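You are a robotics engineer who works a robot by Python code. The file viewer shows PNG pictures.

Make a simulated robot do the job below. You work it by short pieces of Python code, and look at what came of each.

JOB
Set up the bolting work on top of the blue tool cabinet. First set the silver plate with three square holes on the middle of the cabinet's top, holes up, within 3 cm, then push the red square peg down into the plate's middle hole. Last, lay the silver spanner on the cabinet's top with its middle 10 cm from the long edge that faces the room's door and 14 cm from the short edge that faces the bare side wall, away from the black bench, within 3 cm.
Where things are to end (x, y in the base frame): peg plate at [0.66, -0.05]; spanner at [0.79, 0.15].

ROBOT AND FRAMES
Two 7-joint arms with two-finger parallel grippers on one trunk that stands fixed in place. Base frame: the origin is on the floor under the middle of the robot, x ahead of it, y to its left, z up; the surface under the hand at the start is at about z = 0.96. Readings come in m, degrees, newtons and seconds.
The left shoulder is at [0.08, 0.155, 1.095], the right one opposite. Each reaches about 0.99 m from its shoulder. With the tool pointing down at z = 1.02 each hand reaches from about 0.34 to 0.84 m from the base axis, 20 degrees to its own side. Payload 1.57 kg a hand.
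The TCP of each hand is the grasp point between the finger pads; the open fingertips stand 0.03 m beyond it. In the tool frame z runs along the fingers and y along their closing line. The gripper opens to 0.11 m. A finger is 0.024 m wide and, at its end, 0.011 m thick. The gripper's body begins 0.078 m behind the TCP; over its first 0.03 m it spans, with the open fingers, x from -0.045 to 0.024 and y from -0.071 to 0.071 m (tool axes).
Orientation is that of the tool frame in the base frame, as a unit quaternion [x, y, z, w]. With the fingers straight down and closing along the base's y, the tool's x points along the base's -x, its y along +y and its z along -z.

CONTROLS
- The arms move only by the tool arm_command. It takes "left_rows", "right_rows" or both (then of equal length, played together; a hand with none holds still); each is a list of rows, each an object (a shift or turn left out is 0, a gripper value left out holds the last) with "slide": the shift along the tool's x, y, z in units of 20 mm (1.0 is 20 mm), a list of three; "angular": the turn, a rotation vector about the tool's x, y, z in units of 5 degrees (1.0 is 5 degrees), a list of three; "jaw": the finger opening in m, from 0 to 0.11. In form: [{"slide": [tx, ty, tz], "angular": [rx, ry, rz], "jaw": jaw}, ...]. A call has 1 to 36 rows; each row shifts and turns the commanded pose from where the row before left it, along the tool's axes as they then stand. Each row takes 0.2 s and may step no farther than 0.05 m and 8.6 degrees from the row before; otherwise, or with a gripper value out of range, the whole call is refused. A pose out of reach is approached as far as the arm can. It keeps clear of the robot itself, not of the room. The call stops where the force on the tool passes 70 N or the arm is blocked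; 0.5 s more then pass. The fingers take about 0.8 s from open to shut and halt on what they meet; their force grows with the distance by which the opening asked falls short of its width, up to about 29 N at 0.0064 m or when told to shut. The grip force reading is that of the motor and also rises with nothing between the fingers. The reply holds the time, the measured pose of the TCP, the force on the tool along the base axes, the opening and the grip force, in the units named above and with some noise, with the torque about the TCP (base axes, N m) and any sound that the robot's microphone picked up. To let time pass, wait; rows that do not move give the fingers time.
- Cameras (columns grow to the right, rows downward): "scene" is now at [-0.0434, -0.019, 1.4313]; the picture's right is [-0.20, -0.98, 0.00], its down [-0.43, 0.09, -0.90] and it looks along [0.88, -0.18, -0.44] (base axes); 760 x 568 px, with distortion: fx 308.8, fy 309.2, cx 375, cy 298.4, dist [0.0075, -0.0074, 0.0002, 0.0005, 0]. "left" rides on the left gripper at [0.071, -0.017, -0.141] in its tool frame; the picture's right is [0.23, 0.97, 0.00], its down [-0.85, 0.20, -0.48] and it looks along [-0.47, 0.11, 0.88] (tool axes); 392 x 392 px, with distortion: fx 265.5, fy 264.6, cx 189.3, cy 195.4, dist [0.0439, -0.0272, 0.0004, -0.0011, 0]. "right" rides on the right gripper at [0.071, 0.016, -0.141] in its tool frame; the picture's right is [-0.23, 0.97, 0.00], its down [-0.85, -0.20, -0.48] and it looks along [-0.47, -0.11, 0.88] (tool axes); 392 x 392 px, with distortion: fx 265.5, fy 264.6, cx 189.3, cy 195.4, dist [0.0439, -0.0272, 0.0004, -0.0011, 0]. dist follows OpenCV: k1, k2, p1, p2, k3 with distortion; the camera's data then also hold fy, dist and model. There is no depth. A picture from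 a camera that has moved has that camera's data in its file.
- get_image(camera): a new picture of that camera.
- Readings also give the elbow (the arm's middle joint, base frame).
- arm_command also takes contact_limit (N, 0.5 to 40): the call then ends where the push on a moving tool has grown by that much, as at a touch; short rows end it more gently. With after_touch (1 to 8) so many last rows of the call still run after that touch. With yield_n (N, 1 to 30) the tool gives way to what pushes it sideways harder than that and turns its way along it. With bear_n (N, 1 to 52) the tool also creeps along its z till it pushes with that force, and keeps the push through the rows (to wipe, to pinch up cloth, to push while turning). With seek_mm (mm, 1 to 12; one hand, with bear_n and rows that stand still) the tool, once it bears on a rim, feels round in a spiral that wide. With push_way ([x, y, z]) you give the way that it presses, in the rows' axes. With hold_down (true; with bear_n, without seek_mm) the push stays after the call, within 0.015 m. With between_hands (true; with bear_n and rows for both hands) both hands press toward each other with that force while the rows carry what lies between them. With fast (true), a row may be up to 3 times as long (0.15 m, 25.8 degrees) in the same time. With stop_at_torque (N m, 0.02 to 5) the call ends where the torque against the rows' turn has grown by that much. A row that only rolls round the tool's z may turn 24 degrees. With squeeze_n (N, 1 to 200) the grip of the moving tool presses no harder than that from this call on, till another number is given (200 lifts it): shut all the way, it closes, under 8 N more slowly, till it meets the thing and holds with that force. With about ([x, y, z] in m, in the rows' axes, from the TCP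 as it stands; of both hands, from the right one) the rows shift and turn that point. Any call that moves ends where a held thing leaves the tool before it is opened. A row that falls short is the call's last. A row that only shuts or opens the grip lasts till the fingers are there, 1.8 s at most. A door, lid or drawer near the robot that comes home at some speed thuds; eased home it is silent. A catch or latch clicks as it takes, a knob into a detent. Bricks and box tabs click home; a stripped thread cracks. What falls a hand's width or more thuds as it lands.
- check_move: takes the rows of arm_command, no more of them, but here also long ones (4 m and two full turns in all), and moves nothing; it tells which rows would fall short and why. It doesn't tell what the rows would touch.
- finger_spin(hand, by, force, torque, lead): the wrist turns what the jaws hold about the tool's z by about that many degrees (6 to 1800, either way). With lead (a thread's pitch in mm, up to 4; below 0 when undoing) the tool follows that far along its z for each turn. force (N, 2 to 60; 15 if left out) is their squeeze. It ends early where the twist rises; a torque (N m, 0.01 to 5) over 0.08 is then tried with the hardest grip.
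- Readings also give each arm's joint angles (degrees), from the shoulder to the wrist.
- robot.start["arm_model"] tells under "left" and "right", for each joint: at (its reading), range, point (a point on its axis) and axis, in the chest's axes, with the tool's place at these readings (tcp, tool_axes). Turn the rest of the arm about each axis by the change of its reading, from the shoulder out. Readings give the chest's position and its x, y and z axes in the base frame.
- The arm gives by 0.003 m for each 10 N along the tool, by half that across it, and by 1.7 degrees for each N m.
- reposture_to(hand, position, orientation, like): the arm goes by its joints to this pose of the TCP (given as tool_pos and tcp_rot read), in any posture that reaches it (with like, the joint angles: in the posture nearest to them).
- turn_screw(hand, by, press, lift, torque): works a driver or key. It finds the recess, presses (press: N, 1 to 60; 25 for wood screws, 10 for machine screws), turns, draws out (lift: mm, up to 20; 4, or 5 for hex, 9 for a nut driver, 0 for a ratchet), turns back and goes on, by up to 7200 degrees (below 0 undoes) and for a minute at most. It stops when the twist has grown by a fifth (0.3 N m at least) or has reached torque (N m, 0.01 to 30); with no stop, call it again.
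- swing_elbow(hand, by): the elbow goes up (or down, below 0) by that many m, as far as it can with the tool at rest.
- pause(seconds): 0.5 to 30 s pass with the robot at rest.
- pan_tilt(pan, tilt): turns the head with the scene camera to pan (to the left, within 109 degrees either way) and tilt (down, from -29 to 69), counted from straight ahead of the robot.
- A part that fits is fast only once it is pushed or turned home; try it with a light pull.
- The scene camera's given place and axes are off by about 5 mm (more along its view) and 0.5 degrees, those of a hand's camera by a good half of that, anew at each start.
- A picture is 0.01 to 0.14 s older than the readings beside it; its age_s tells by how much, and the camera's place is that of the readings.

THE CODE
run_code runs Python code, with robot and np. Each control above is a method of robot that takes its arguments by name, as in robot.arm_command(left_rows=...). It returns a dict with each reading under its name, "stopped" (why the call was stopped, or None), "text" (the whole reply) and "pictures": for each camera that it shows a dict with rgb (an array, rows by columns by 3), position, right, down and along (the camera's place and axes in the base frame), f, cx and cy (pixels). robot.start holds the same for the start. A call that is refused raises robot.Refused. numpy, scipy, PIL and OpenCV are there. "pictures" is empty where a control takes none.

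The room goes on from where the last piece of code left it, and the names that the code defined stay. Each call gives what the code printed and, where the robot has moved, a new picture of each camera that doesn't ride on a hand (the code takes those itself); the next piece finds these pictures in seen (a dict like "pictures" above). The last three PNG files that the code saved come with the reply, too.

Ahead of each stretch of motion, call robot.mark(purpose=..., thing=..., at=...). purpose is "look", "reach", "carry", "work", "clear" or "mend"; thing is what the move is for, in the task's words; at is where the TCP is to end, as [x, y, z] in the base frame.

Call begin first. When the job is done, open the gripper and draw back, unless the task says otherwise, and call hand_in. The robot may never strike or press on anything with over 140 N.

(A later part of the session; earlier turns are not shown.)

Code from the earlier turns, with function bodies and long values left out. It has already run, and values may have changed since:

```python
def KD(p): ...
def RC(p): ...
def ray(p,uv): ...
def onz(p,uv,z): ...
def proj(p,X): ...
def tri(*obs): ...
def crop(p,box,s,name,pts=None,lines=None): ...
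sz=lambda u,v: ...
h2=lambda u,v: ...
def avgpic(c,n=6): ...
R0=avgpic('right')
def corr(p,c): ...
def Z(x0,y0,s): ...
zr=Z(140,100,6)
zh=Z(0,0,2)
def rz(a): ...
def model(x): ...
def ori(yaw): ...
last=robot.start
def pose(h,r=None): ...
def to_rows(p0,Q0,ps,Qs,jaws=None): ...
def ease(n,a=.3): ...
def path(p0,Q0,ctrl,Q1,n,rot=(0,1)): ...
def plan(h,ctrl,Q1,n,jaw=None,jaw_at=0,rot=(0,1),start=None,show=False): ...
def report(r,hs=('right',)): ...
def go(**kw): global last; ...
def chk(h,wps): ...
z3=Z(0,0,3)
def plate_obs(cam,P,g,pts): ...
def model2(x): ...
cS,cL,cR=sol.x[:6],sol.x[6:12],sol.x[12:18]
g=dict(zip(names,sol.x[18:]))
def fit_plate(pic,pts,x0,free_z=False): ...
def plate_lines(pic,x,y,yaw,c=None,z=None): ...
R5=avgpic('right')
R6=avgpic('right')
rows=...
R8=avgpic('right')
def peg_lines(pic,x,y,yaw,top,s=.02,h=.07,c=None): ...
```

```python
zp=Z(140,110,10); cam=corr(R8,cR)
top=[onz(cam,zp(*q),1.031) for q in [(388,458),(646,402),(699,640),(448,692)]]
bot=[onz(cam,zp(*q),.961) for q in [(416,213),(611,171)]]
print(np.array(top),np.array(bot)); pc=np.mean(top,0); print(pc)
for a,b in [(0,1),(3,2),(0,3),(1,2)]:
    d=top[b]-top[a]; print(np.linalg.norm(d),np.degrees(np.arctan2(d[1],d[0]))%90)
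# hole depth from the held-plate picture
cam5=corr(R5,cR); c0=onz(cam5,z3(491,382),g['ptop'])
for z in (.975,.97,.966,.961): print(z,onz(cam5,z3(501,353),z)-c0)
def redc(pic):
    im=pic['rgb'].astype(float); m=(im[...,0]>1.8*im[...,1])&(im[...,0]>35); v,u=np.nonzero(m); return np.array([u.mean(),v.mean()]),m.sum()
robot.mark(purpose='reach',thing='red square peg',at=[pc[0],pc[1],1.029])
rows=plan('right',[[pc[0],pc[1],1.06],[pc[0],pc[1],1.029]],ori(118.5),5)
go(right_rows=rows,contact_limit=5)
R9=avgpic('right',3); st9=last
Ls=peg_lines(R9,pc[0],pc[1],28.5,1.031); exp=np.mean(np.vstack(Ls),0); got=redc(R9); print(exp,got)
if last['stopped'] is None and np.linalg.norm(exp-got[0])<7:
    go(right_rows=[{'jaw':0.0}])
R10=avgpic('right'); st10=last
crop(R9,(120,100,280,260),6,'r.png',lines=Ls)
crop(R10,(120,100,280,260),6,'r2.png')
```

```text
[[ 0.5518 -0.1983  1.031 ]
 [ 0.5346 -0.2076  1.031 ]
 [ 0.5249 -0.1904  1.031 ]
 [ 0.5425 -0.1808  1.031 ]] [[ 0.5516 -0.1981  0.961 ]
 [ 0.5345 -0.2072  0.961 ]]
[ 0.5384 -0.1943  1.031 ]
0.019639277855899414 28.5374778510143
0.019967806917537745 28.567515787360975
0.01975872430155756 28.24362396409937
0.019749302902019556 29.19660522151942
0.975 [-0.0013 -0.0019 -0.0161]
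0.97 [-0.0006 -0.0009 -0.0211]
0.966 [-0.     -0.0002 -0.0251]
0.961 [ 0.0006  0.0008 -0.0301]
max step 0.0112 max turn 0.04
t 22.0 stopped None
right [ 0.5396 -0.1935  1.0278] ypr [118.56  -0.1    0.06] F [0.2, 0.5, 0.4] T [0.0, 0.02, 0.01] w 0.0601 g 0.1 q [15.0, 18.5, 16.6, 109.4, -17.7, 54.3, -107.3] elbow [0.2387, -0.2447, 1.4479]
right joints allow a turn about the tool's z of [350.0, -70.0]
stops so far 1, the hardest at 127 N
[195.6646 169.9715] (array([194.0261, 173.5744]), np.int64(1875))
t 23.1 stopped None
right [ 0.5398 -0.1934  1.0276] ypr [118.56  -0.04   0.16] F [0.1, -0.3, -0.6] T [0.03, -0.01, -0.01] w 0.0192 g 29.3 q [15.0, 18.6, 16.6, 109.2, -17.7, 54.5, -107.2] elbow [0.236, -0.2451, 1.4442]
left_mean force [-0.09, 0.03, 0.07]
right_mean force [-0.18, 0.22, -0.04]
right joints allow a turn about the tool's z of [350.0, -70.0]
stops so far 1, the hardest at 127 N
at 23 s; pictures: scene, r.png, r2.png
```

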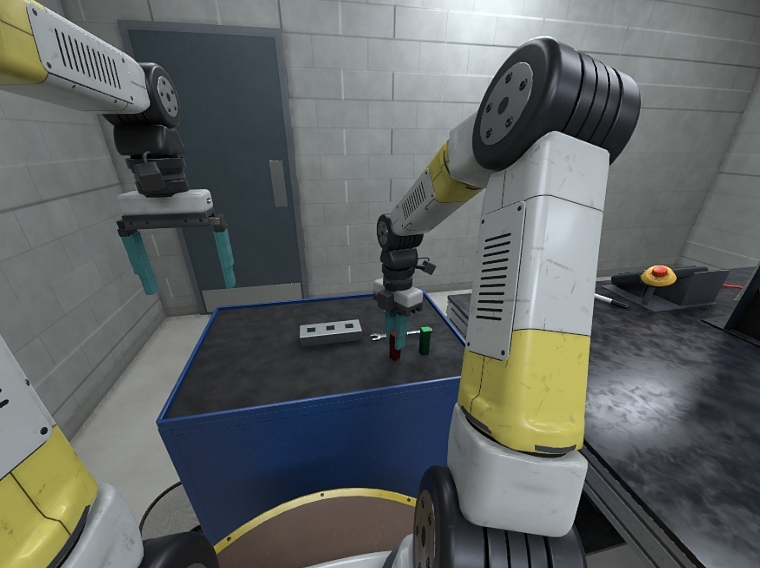

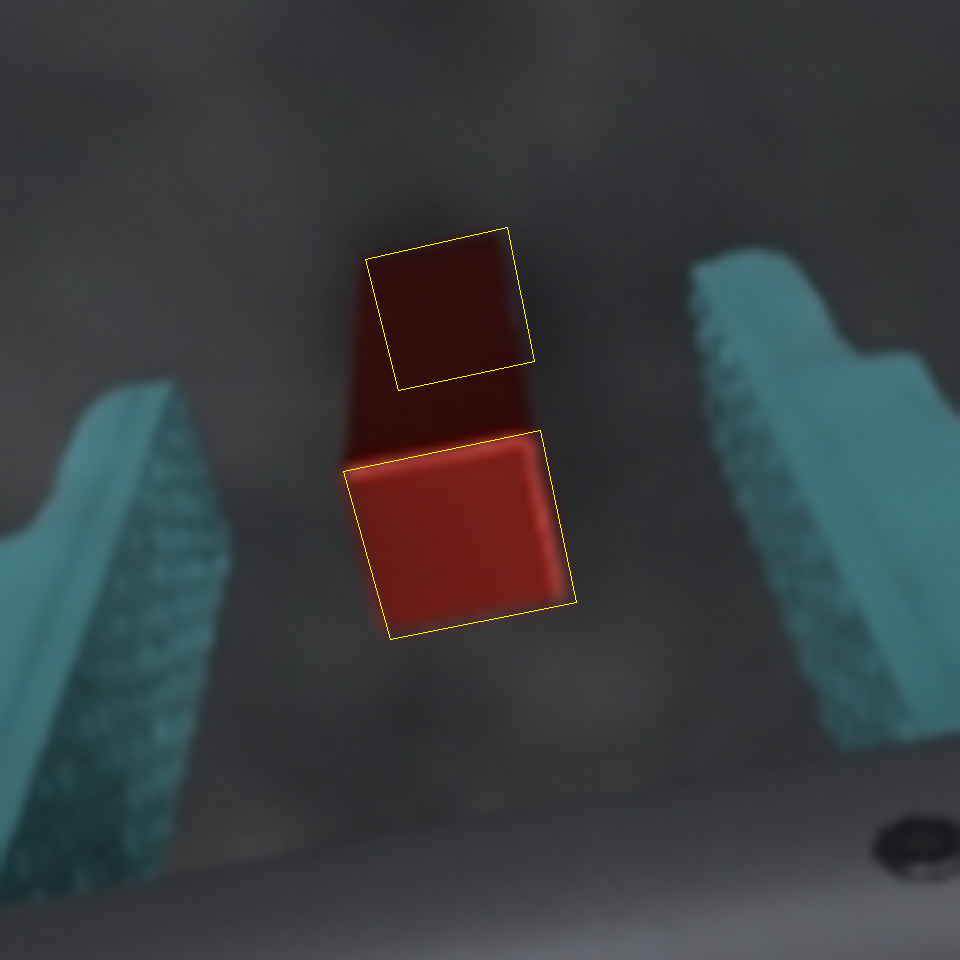

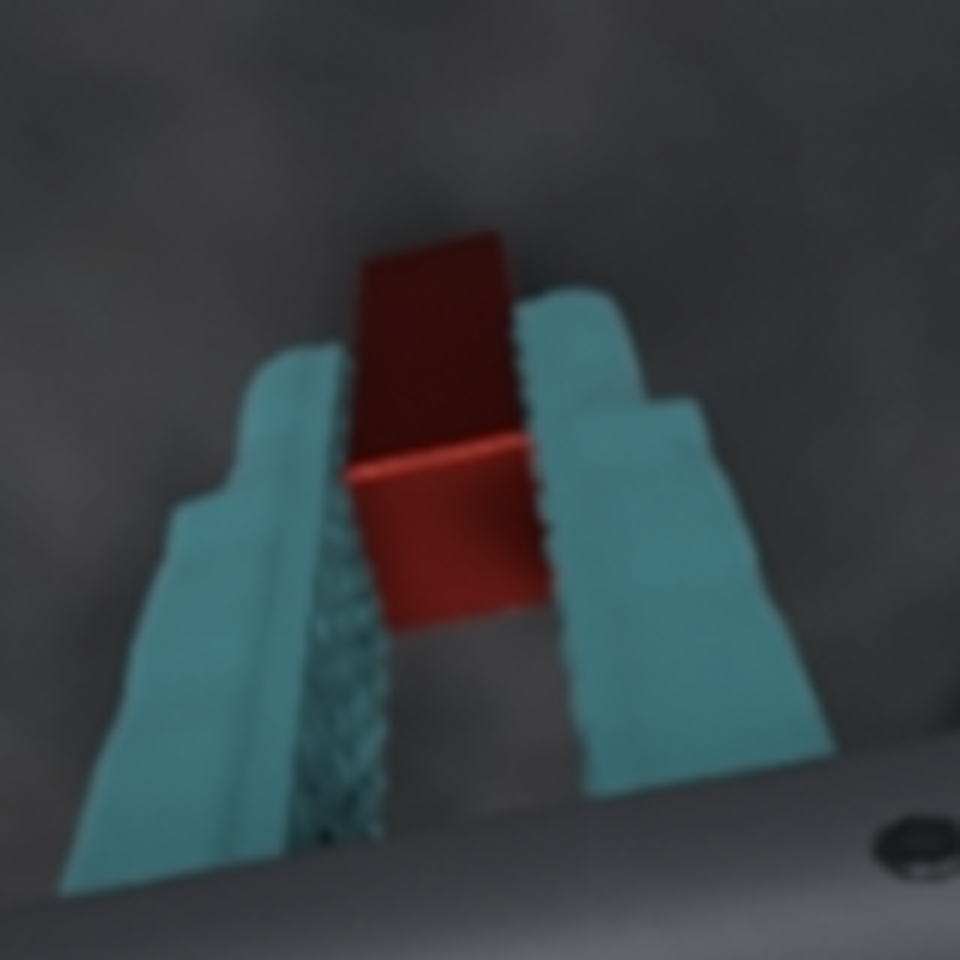

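```python
robot.mark(purpose='carry',thing='red square peg',at=[.66,-.05,1.067])
rows=plan('right',[[.5398,-.1934,1.11],[.655,-.056,1.125],[.66,-.05,1.068]],ori(90),14,rot=(.1,.9),show=True)
go(right_rows=rows)
R11=avgpic('right',10); st11=last
crop(R11,(0,0,392,392),3,'r.png',lines=plate_lines(R11,.66,-.05,0))
crop(R11,(140,100,250,230),9,'r2.png')
```

```text
max step 0.0214 max turn 3.22
[[ 0.5399 -0.1932  1.0324]
 [ 0.5414 -0.1915  1.0439]
 [ 0.5464 -0.1855  1.0593]
 [ 0.5556 -0.1746  1.074 ]
 [ 0.5672 -0.1607  1.0854]
 [ 0.5799 -0.1456  1.0934]
 [ 0.5932 -0.1298  1.0988]
 [ 0.6068 -0.1135  1.1016]
 [ 0.6205 -0.0972  1.1019]
 [ 0.6341 -0.0809  1.0993]
 [ 0.6466 -0.066   1.0929]
 [ 0.6555 -0.0553  1.0828]
 [ 0.6593 -0.0508  1.0727]
 [ 0.66   -0.05    1.068 ]]
t 26.4 stopped None
right [ 0.6619 -0.051   1.0688] ypr [89.84  0.16 -0.16] F [0.3, -0.7, -1.1] T [0.04, 0.0, 0.0] w 0.0191 g 29.3 q [-4.9, 35.7, 13.9, 77.7, -18.2, 70.6, -66.9] elbow [0.3348, -0.1713, 1.3923]
right joints allow a turn about the tool's z of [290.0, -120.0]
stops so far 1, the hardest at 127 N
at 26 s; pictures: scene, r.png, r2.png
```

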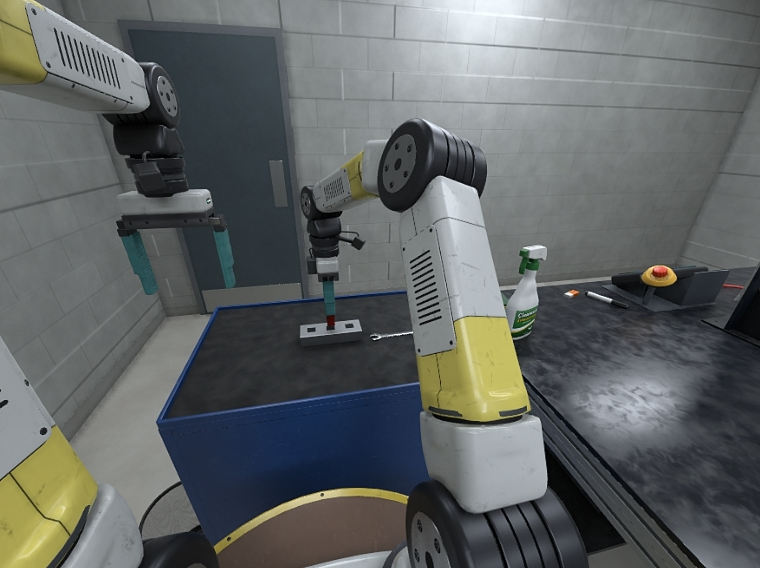

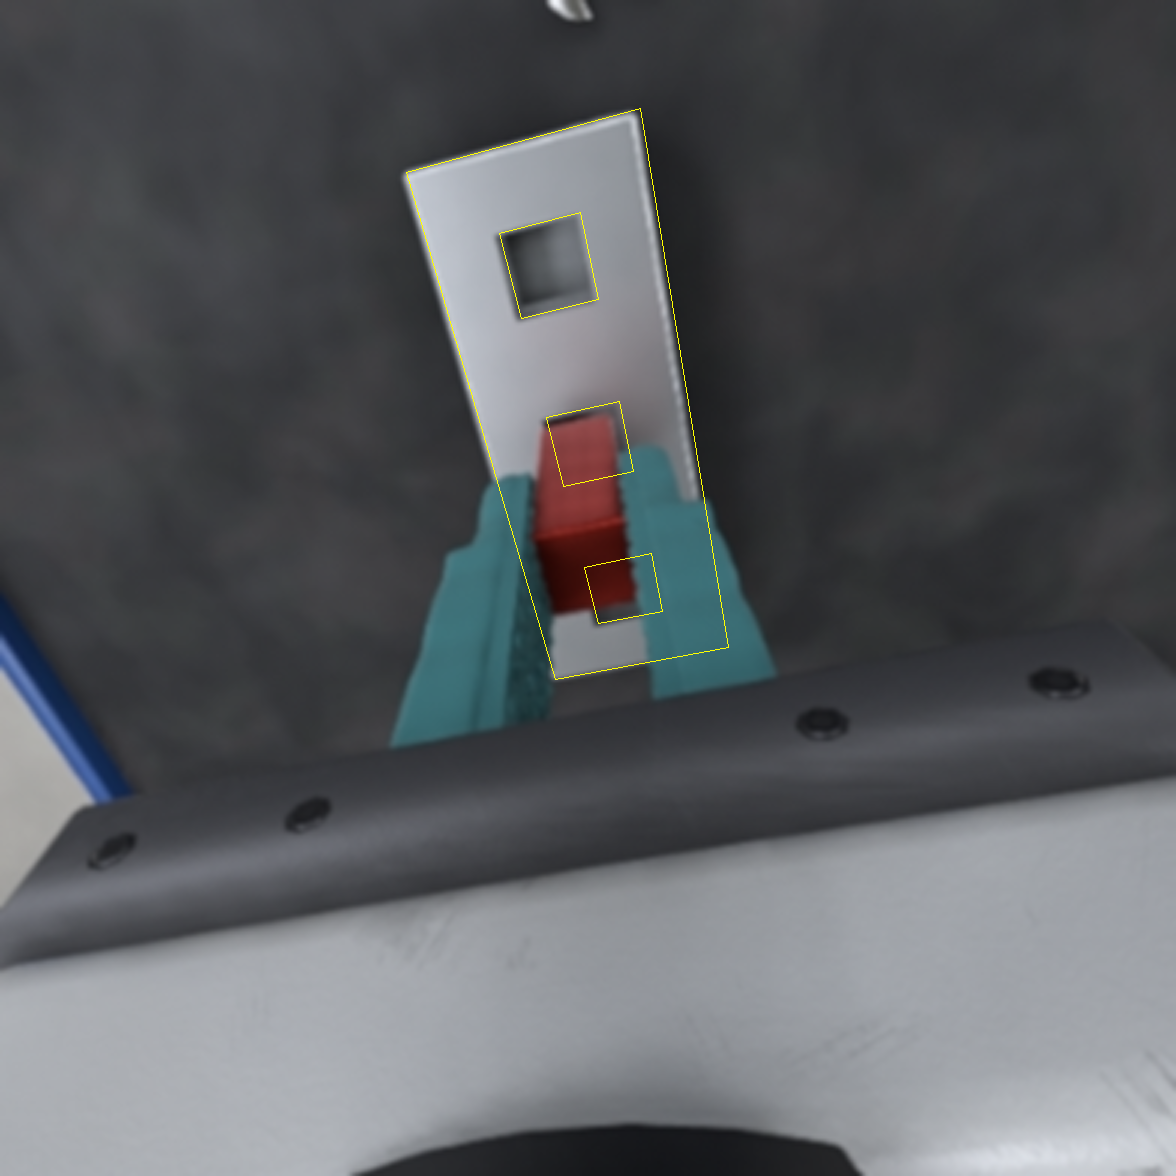

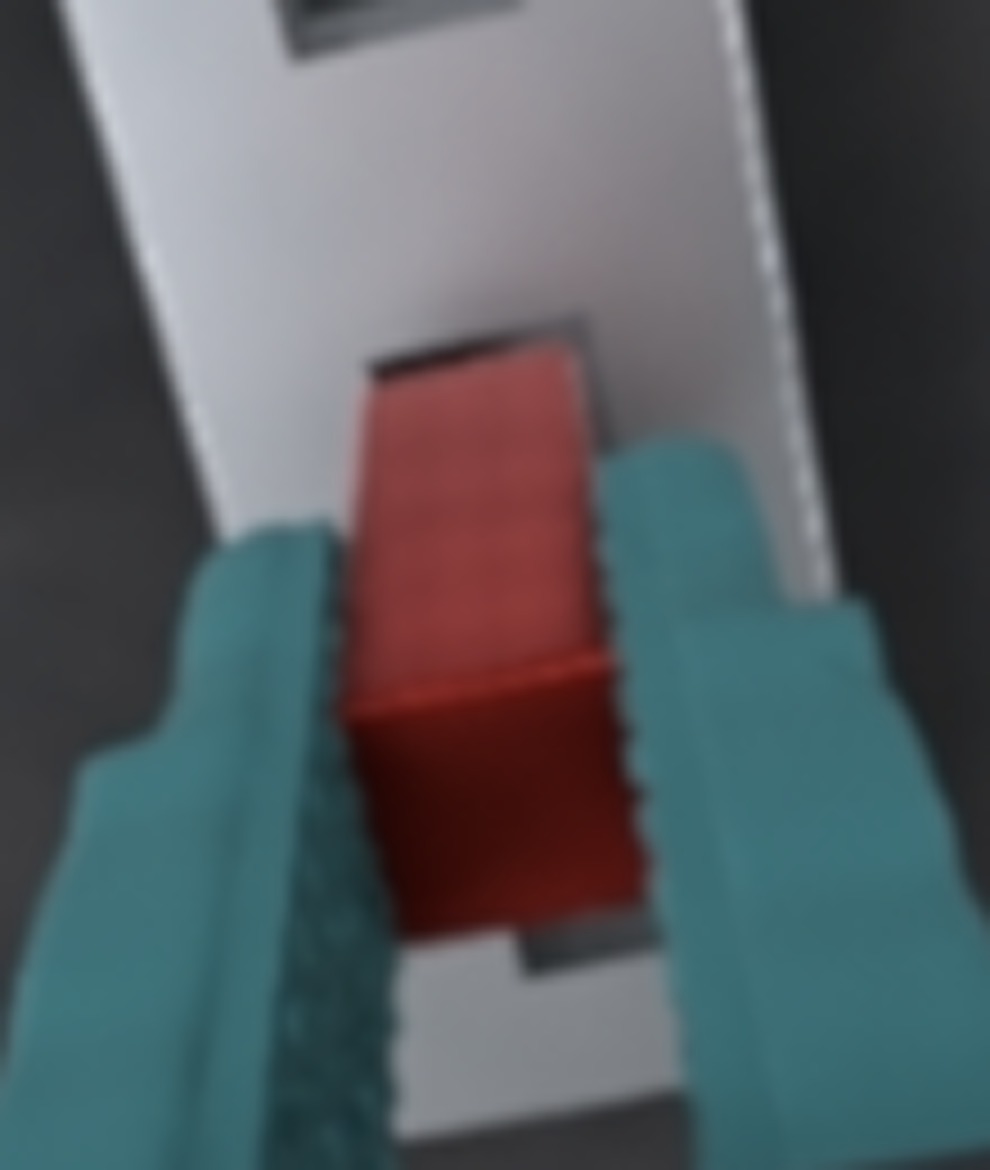

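```python
zq=Z(140,100,9); cam=corr(R11,cR); p,Q=pose('right')
hz=.9912; bz=p[2]-.0666
hn=np.array([onz(cam,zq(*q),hz) for q in [(364,361),(586,312)]]); print('hole near edge',hn,np.linalg.norm(hn[1]-hn[0]))
ho=np.array([onz(cam,zq(*q),hz) for q in [(296,65),(527,7),(523,980)]]); print(ho)
pn=np.array([onz(cam,zq(*q),bz) for q in [(364,384),(570,339)]]); print('peg near edge',pn,np.linalg.norm(pn[1]-pn[0]))
pt=np.array([onz(cam,zq(*q),bz+.07) for q in [(336,709),(615,650),(398,952)]]); print('peg top',pt)
hc=hn.mean(0)+[0,np.linalg.norm(hn[1]-hn[0])/2,0]; pcb=pn.mean(0)+[0,.01,0]
print('hole',hc,'peg',pcb,'delta',hc-pcb,'tcp',p)
```

```text
hole near edge [[ 0.6723 -0.0603  0.9912]
 [ 0.6505 -0.0602  0.9912]] 0.021750071071401495
[[ 0.6716 -0.0882  0.9912]
 [ 0.6502 -0.0884  0.9912]
 [ 0.6723  0.0112  0.9912]]
peg near edge [[ 0.6716 -0.0613  1.0022]
 [ 0.6523 -0.0612  1.0022]] 0.019302271068597433
peg top [[ 0.671  -0.0604  1.0722]
 [ 0.6521 -0.0604  1.0722]
 [ 0.6715 -0.0412  1.0722]]
hole [ 0.6614 -0.0494  0.9912] peg [ 0.662  -0.0512  1.0022] delta [-0.0005  0.0018 -0.011 ] tcp [ 0.6619 -0.051   1.0688]
at 26 s; pictures: none, as the robot has not moved
```

```python
tx,ty=p[0]-.0005,p[1]+.0016
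robot.mark(purpose='work',thing='red square peg',at=[tx,ty,1.032])
ps=[np.array([tx,ty,z]) for z in (1.0645,1.061,1.058,1.055,1.051,1.046,1.041,1.037,1.034,1.032,1.030,1.028)]
go(right_rows=to_rows(p,Q,ps,[Q]*len(ps)),contact_limit=6)
R12=avgpic('right',6); st12=last
crop(R12,(140,100,250,230),9,'r2.png')
crop(avgpic('scene'),(280,290,400,360),10,'s1.png')
```

```text
t 29.3 stopped stopped in row 12 (right hand): the force on the tool changed by as much as was asked; the commanded pose now lies on the row's line, as far along as the tool got
right [ 0.6604 -0.049   1.0333] ypr [89.84  0.08 -0.24] F [0.4, -0.4, -0.4] T [-0.02, 0.0, 0.04] w 0.0191 g 29.0 q [-4.6, 37.2, 13.4, 81.0, -18.8, 65.9, -66.0] elbow [0.3425, -0.1713, 1.3846]
right joints allow a turn about the tool's z of [290.0, -120.0]
stops so far 1, the hardest at 127 N
stopped in row 12 (right hand) the force on the tool changed by as much as was asked; the commanded pose now lies on the row's line, as far along as the tool got
at 29 s; pictures: scene, r2.png, s1.png
```

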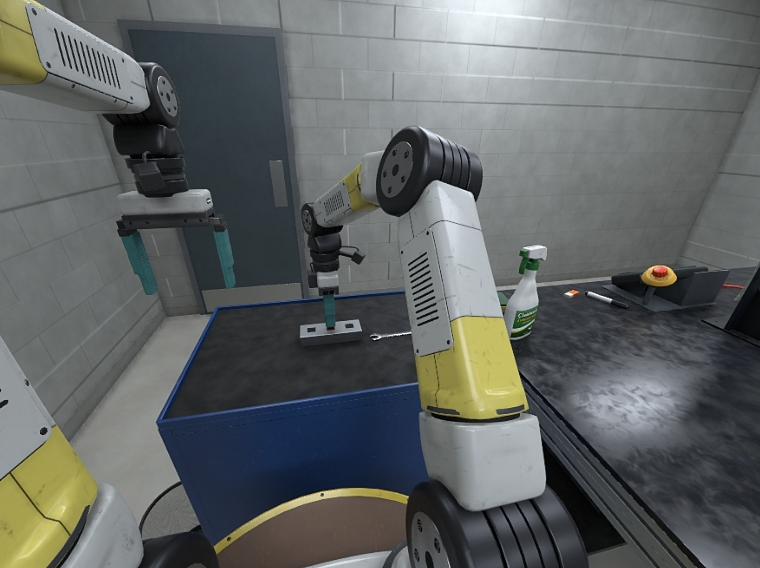

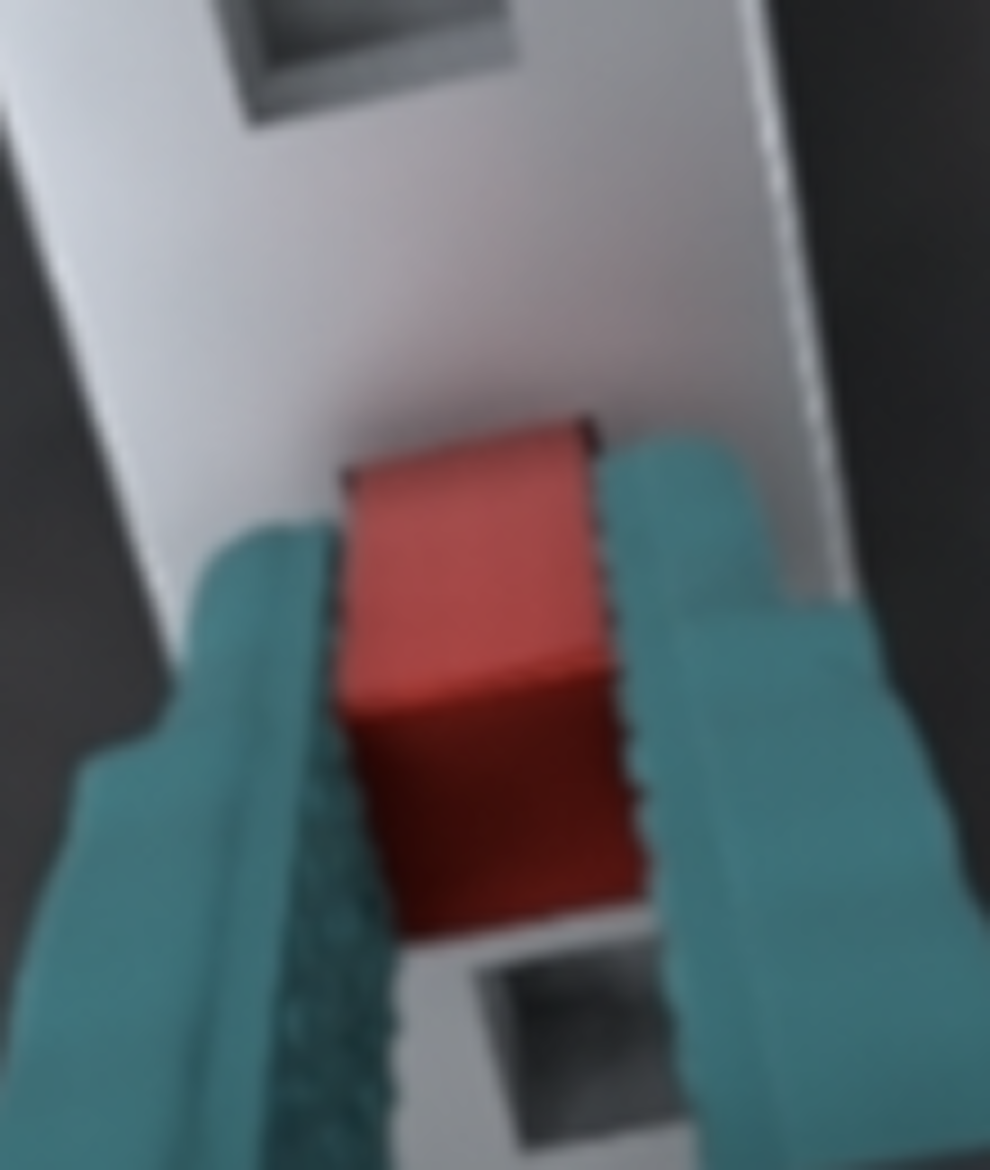

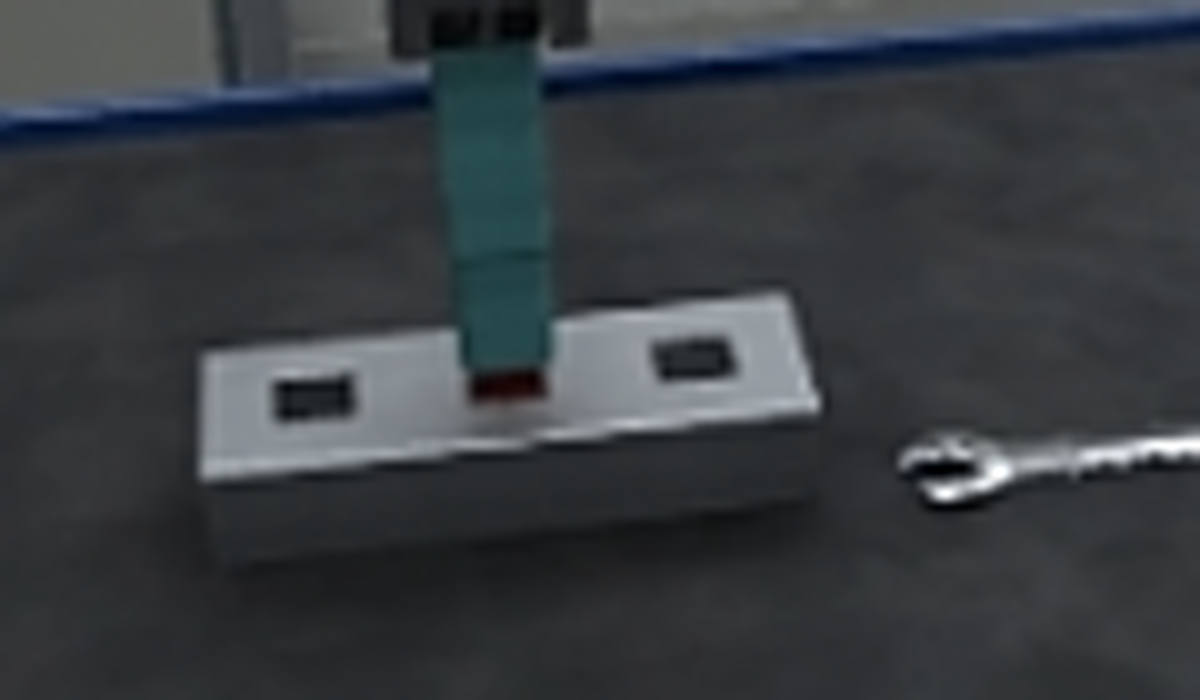

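```python
robot.mark(purpose='work',thing='red square peg',at=[.6604,-.049,1.032])
go(right_rows=[{}]*5,bear_n=15)
R13=avgpic('right',4); st13=last
crop(R13,(140,100,250,230),9,'r2.png')
# spanner from the pictures taken so far
c8=corr(R8,cR); c0=corr(R0,cR)
for q in [(262,464),(310,464),(280,410),(292,300),(308,150),(324,5)]: print('R8',onz(c8,z3(*q),.965))
for q in [(116,595),(151,589),(617,459),(637,502),(375,540)]: print('R0',onz(c0,zr(*q),.965))
print('shank width',onz(c8,z3(283,150),.964)-onz(c8,z3(333,150),.964))
print('green',onz(c8,z3(662,159),1.031))
```

```text
t 30.4 stopped None
right [ 0.6606 -0.0488  1.0331] ypr [89.84  0.16 -0.16] F [-2.1, -2.0, 15.3] T [-0.01, 0.16, 0.0] w 0.0191 g 29.2 q [-4.6, 37.5, 13.4, 80.6, -18.8, 66.1, -66.1] elbow [0.3464, -0.1698, 1.3844]
left_mean force [0.21, 0.16, -0.11]
right_mean force [-1.7, -1.62, 13.66]
right joints allow a turn about the tool's z of [290.0, -120.0]
stops so far 1, the hardest at 127 N
R8 [ 0.6363 -0.1505  0.965 ]
R8 [ 0.621  -0.1548  0.965 ]
R8 [ 0.6324 -0.1706  0.965 ]
R8 [ 0.6322 -0.2057  0.965 ]
R8 [ 0.6321 -0.2468  0.965 ]
R8 [ 0.6318 -0.2807  0.965 ]
R0 [ 0.6347 -0.3276  0.965 ]
R0 [ 0.6351 -0.3155  0.965 ]
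R0 [ 0.6219 -0.1558  0.965 ]
R0 [ 0.6388 -0.1514  0.965 ]
R0 [ 0.6335 -0.2379  0.965 ]
shank width [0.0133 0.0038 0.    ]
green [ 0.5435 -0.2702  1.031 ]
at 30 s; pictures: scene, r2.png
```

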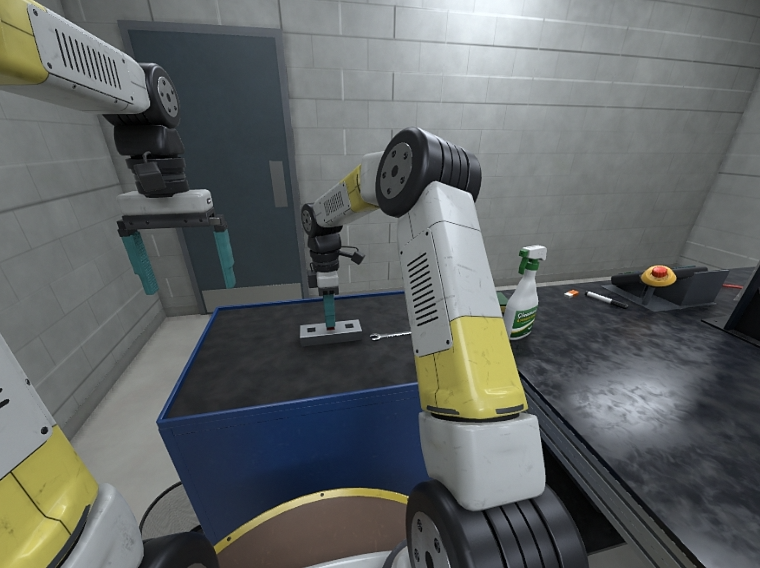

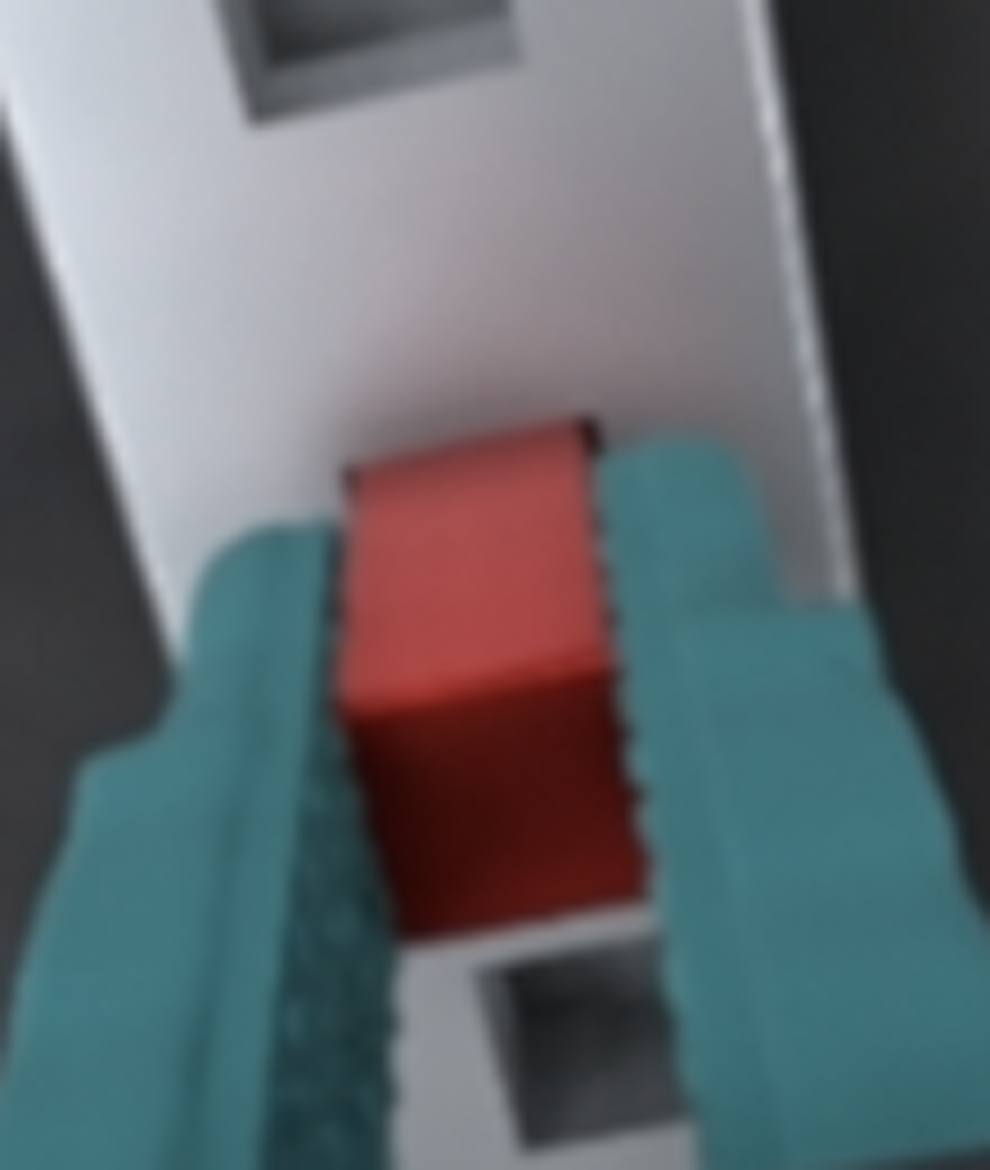

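```python
Sx=corr(avgpic('scene',2),cS)
print('bottle',tri((Sx,(520,332)),(corr(R0,cR),zh(108,418))))
pR,QR=pose('right'); pL,QL=pose('left')
nR,nL,d=18,21,6
psR,QsR=path(pR,QR,[[pR[0],pR[1],1.17],[.62,-.15,1.2],[.40,-.41,1.22]],ori(45),nR,rot=(.15,1))
psL,QsL=path(pL,QL,[[.60,-.14,1.21],[.6325,-.24,1.16],[.6325,-.24,1.025]],ori(-90),nL,rot=(0,.9))
rowsR=to_rows(pR,QR,psR,QsR)+[{}]*(nL+d-nR)
rowsL=[{}]*d+to_rows(pL,QL,psL,QsL,[.055 if i==6 else None for i in range(nL)])
for i in range(nL+d):
    a=psR[min(i,nR-1)]; b=pL if i<d else psL[i-d]; print(i,a,b,round(np.linalg.norm((a-b)[:2]),3))
for rows in (rowsR,rowsL): print(max(np.linalg.norm(r.get('slide',[0])) for r in rows)*.02,max(np.linalg.norm(r.get('angular',[0])) for r in rows)*5)
print(robot.check_move(right_rows=rowsR,left_rows=rowsL)['text'])
wl=[np.array(w) for w in ([.6325,-.24,.992],[.64,-.24,1.10],[.72,-.05,1.11],[.77,.1,1.08],[.79,.15,1.04],[.79,.15,.992])]
ext=to_rows(psL[-1],QsL[-1],wl,[ori(-90)]*6)
print(robot.check_move(right_rows=rowsR+[{}]*6,left_rows=rowsL+ext)['text'])
```

```text
bottle (array([ 0.623 , -0.5847,  0.9291]), [0.0134, 0.0134])
0 [ 0.6606 -0.0489  1.0401] [0.4789 0.1825 1.238 ] 0.294
1 [ 0.6601 -0.0499  1.0569] [0.4789 0.1825 1.238 ] 0.295
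2 [ 0.6582 -0.0542  1.0819] [0.4789 0.1825 1.238 ] 0.297
3 [ 0.6526 -0.0654  1.1114] [0.4789 0.1825 1.238 ] 0.303
4 [ 0.6413 -0.0857  1.139 ] [0.4789 0.1825 1.238 ] 0.314
5 [ 0.6253 -0.1123  1.1599] [0.4789 0.1825 1.238 ] 0.329
6 [ 0.6066 -0.1413  1.1746] [0.4808 0.1774 1.2376] 0.343
7 [ 0.5864 -0.1711  1.1852] [0.4854 0.1653 1.2365] 0.351
8 [ 0.5651 -0.2011  1.1931] [0.4923 0.1467 1.2347] 0.355
9 [ 0.5432 -0.231   1.1993] [0.5012 0.1229 1.2323] 0.356
10 [ 0.5208 -0.2607  1.2043] [0.5116 0.0951 1.2292] 0.356
11 [ 0.4979 -0.2902  1.2084] [0.5227 0.0651 1.2255] 0.356
12 [ 0.4747 -0.3195  1.2118] [0.5341 0.0345 1.2212] 0.359
13 [ 0.452  -0.3475  1.2147] [0.5454 0.0039 1.2162] 0.364
14 [ 0.4316 -0.3723  1.2169] [ 0.5566 -0.0266  1.2105] 0.368
15 [ 0.4153 -0.3918  1.2186] [ 0.5676 -0.0569  1.2037] 0.368
16 [ 0.4045 -0.4047  1.2196] [ 0.5786 -0.087   1.1957] 0.362
17 [ 0.4  -0.41  1.22] [ 0.5893 -0.1166  1.1859] 0.349
18 [ 0.4  -0.41  1.22] [ 0.5996 -0.1454  1.1737] 0.331
19 [ 0.4  -0.41  1.22] [ 0.6093 -0.1728  1.1583] 0.316
20 [ 0.4  -0.41  1.22] [ 0.618  -0.1977  1.1385] 0.304
21 [ 0.4  -0.41  1.22] [ 0.6249 -0.2176  1.1142] 0.296
22 [ 0.4  -0.41  1.22] [ 0.6293 -0.2304  1.0877] 0.291
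23 [ 0.4  -0.41  1.22] [ 0.6315 -0.2369  1.0631] 0.289
24 [ 0.4  -0.41  1.22] [ 0.6323 -0.2393  1.0435] 0.288
25 [ 0.4  -0.41  1.22] [ 0.6325 -0.2399  1.0305] 0.288
26 [ 0.4  -0.41  1.22] [ 0.6325 -0.24    1.025 ] 0.288
0.037563543314812334 3.698626798760384
0.03297021733700047 6.017480690988998
every row is in reach
every row is in reach
at 30 s; pictures: scene
```

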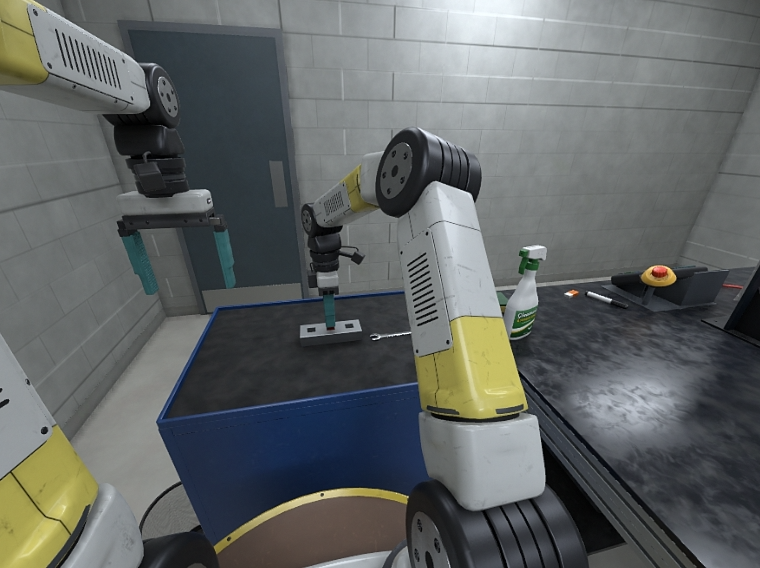

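```python
robot.mark(purpose='clear',thing='red square peg',at=[.40,-.41,1.22])
go(right_rows=[{'jaw':.06}])
assert last['stopped'] is None and last['right_gripper_width']>.05
go(right_rows=plan('right',[[pR[0],pR[1],1.17],[.62,-.15,1.2],[.40,-.41,1.22]],ori(45),16,rot=(.15,1)))
assert last['stopped'] is None
S14=avgpic('scene',4); R14=avgpic('right',3)
robot.mark(purpose='reach',thing='silver spanner',at=[.6325,-.24,.992])
go(left_rows=plan('left',[[.60,-.14,1.21],[.6325,-.24,1.16],[.6325,-.24,1.025]],ori(-90),19,jaw=.055,jaw_at=6,rot=(0,.9)))
L1=avgpic('left'); stL1=last
c=corr(L1,cL)
crop(L1,(0,0,392,392),3,'l.png',pts=proj(c,[[.6363,-.1505,.965],[.621,-.1548,.965],[.6322,-.24,.965],[.633,-.3155,.965]]),lines=plate_lines(L1,.6608,-.0496,0,cL)+peg_lines(L1,.5435,-.2702,0,1.031,c=cL))
crop(S14,(280,290,450,380),8,'s1.png')
```

```text
t 31.9 stopped None
right [ 0.6601 -0.0489  1.034 ] ypr [89.84 -0.   -0.16] F [-0.5, 0.6, -1.2] T [-0.01, 0.01, -0.05] w 0.0598 g 0.0 q [-4.6, 37.4, 13.5, 80.7, -18.8, 66.2, -66.1] elbow [0.3479, -0.1713, 1.3844]
left_mean force [-0.26, -0.03, -0.06]
right_mean force [0.13, -0.23, -0.06]
right joints allow a turn about the tool's z of [290.0, -120.0]
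stops so far 1, the hardest at 127 N
max step 0.0422 max turn 4.16
t 36.0 stopped None
right [ 0.4026 -0.41    1.2145] ypr [45.03  0.15 -0.06] F [-0.1, 0.6, -1.5] T [0.02, -0.02, 0.03] w 0.0598 g 0.0 q [24.3, -2.5, -6.5, 98.1, -8.4, 79.5, -74.7] elbow [0.0962, -0.2335, 1.4822]
right joints allow a turn about the tool's z of [240.0, -90.0]
stops so far 1, the hardest at 127 N
max step 0.0363 max turn 6.64
t 40.9 stopped None
left [ 0.6305 -0.2406  1.026 ] ypr [-90.     0.     0.16] F [0.0, -1.5, 0.0] T [0.03, -0.01, -0.02] w 0.0553 g 0.1 q [-29.0, 56.6, 19.2, 54.0, -23.4, 78.0, -43.0] elbow [0.3794, 0.0067, 1.3062]
left joints allow a turn about the tool's z of [140.0, -240.0]
stops so far 1, the hardest at 127 N
at 41 s; pictures: scene, l.png, s1.png
```

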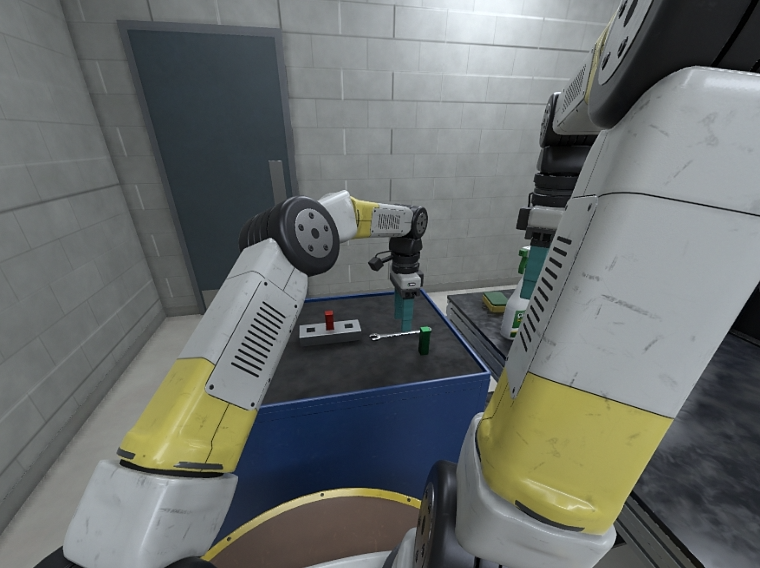

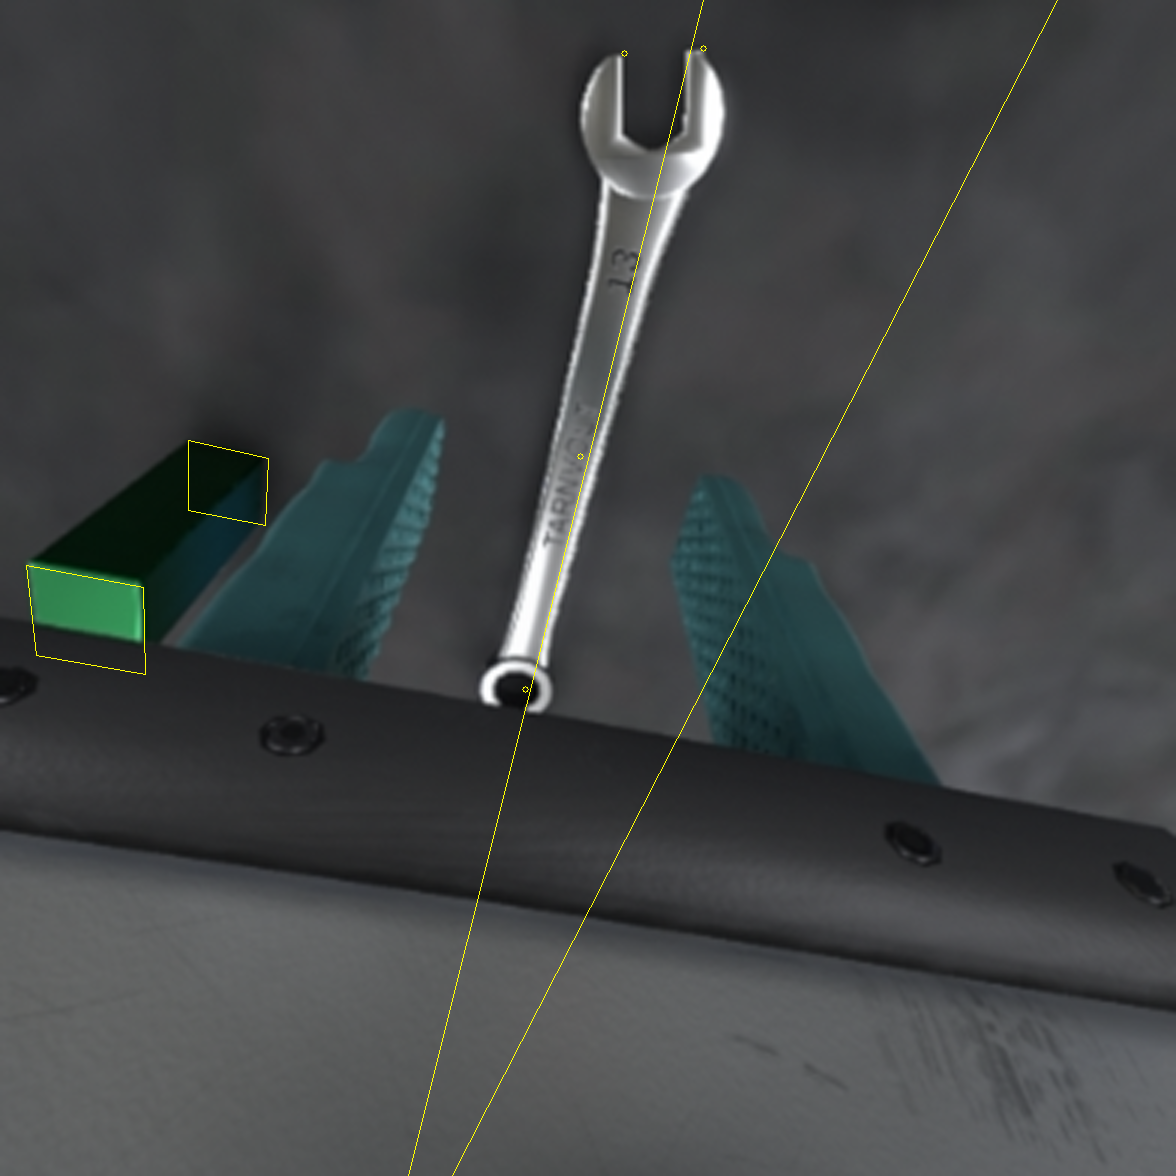

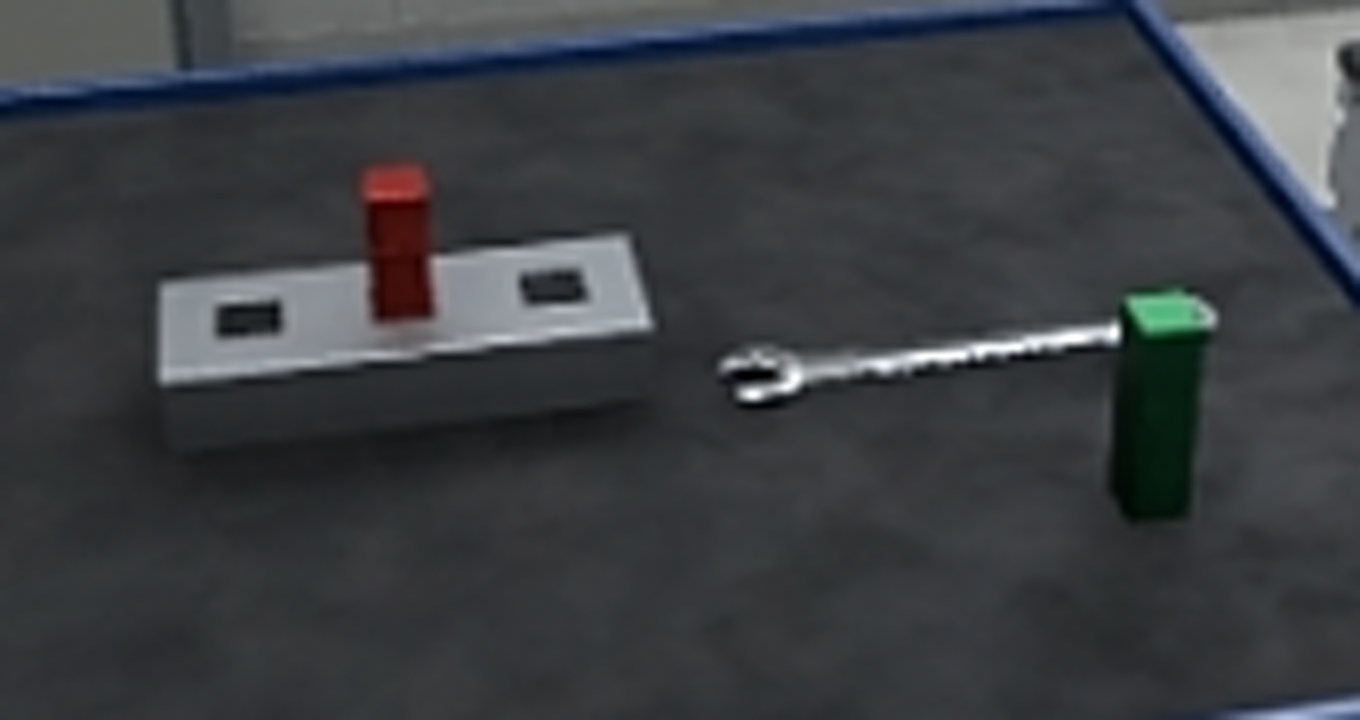

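```python
for q in [(517,688),(573,456),(624,270),(697,48)]: print(onz(c,z3(*q),.965))
p,Q=pose('left')
print('tips',np.mean([onz(c,z3(*q),p[2]-.03) for q in [(444,418),(429,512),(700,478),(671,565)]],0))
robot.mark(purpose='reach',thing='silver spanner',at=[.6305,-.239,.992])
go(left_rows=plan('left',[[.6305,-.239,.992]],Q,5),contact_limit=4)
L2=avgpic('left',4); stL2=last
crop(L2,(0,0,392,392),3,'l.png',pts=proj(corr(L2,cL),[onz(c,z3(*q),.965) for q in [(517,688),(573,456),(624,270),(697,48)]]))
```

```text
[ 0.6307 -0.3157  0.965 ]
[ 0.6304 -0.2403  0.965 ]
[ 0.6316 -0.1943  0.965 ]
[ 0.6352 -0.1507  0.965 ]
tips [ 0.6276 -0.239   0.996 ]
max step 0.0086 max turn 0.0
t 42.8 stopped None
left [ 0.6312 -0.2371  0.9919] ypr [-90.   0.   0.] F [0.9, 0.1, 0.5] T [-0.02, -0.01, 0.06] w 0.0553 g 0.1 q [-28.3, 57.7, 18.7, 57.4, -23.8, 73.6, -42.4] elbow [0.3826, 0.0095, 1.302]
left joints allow a turn about the tool's z of [140.0, -240.0]
stops so far 1, the hardest at 127 N
at 43 s; pictures: scene, l.png
```

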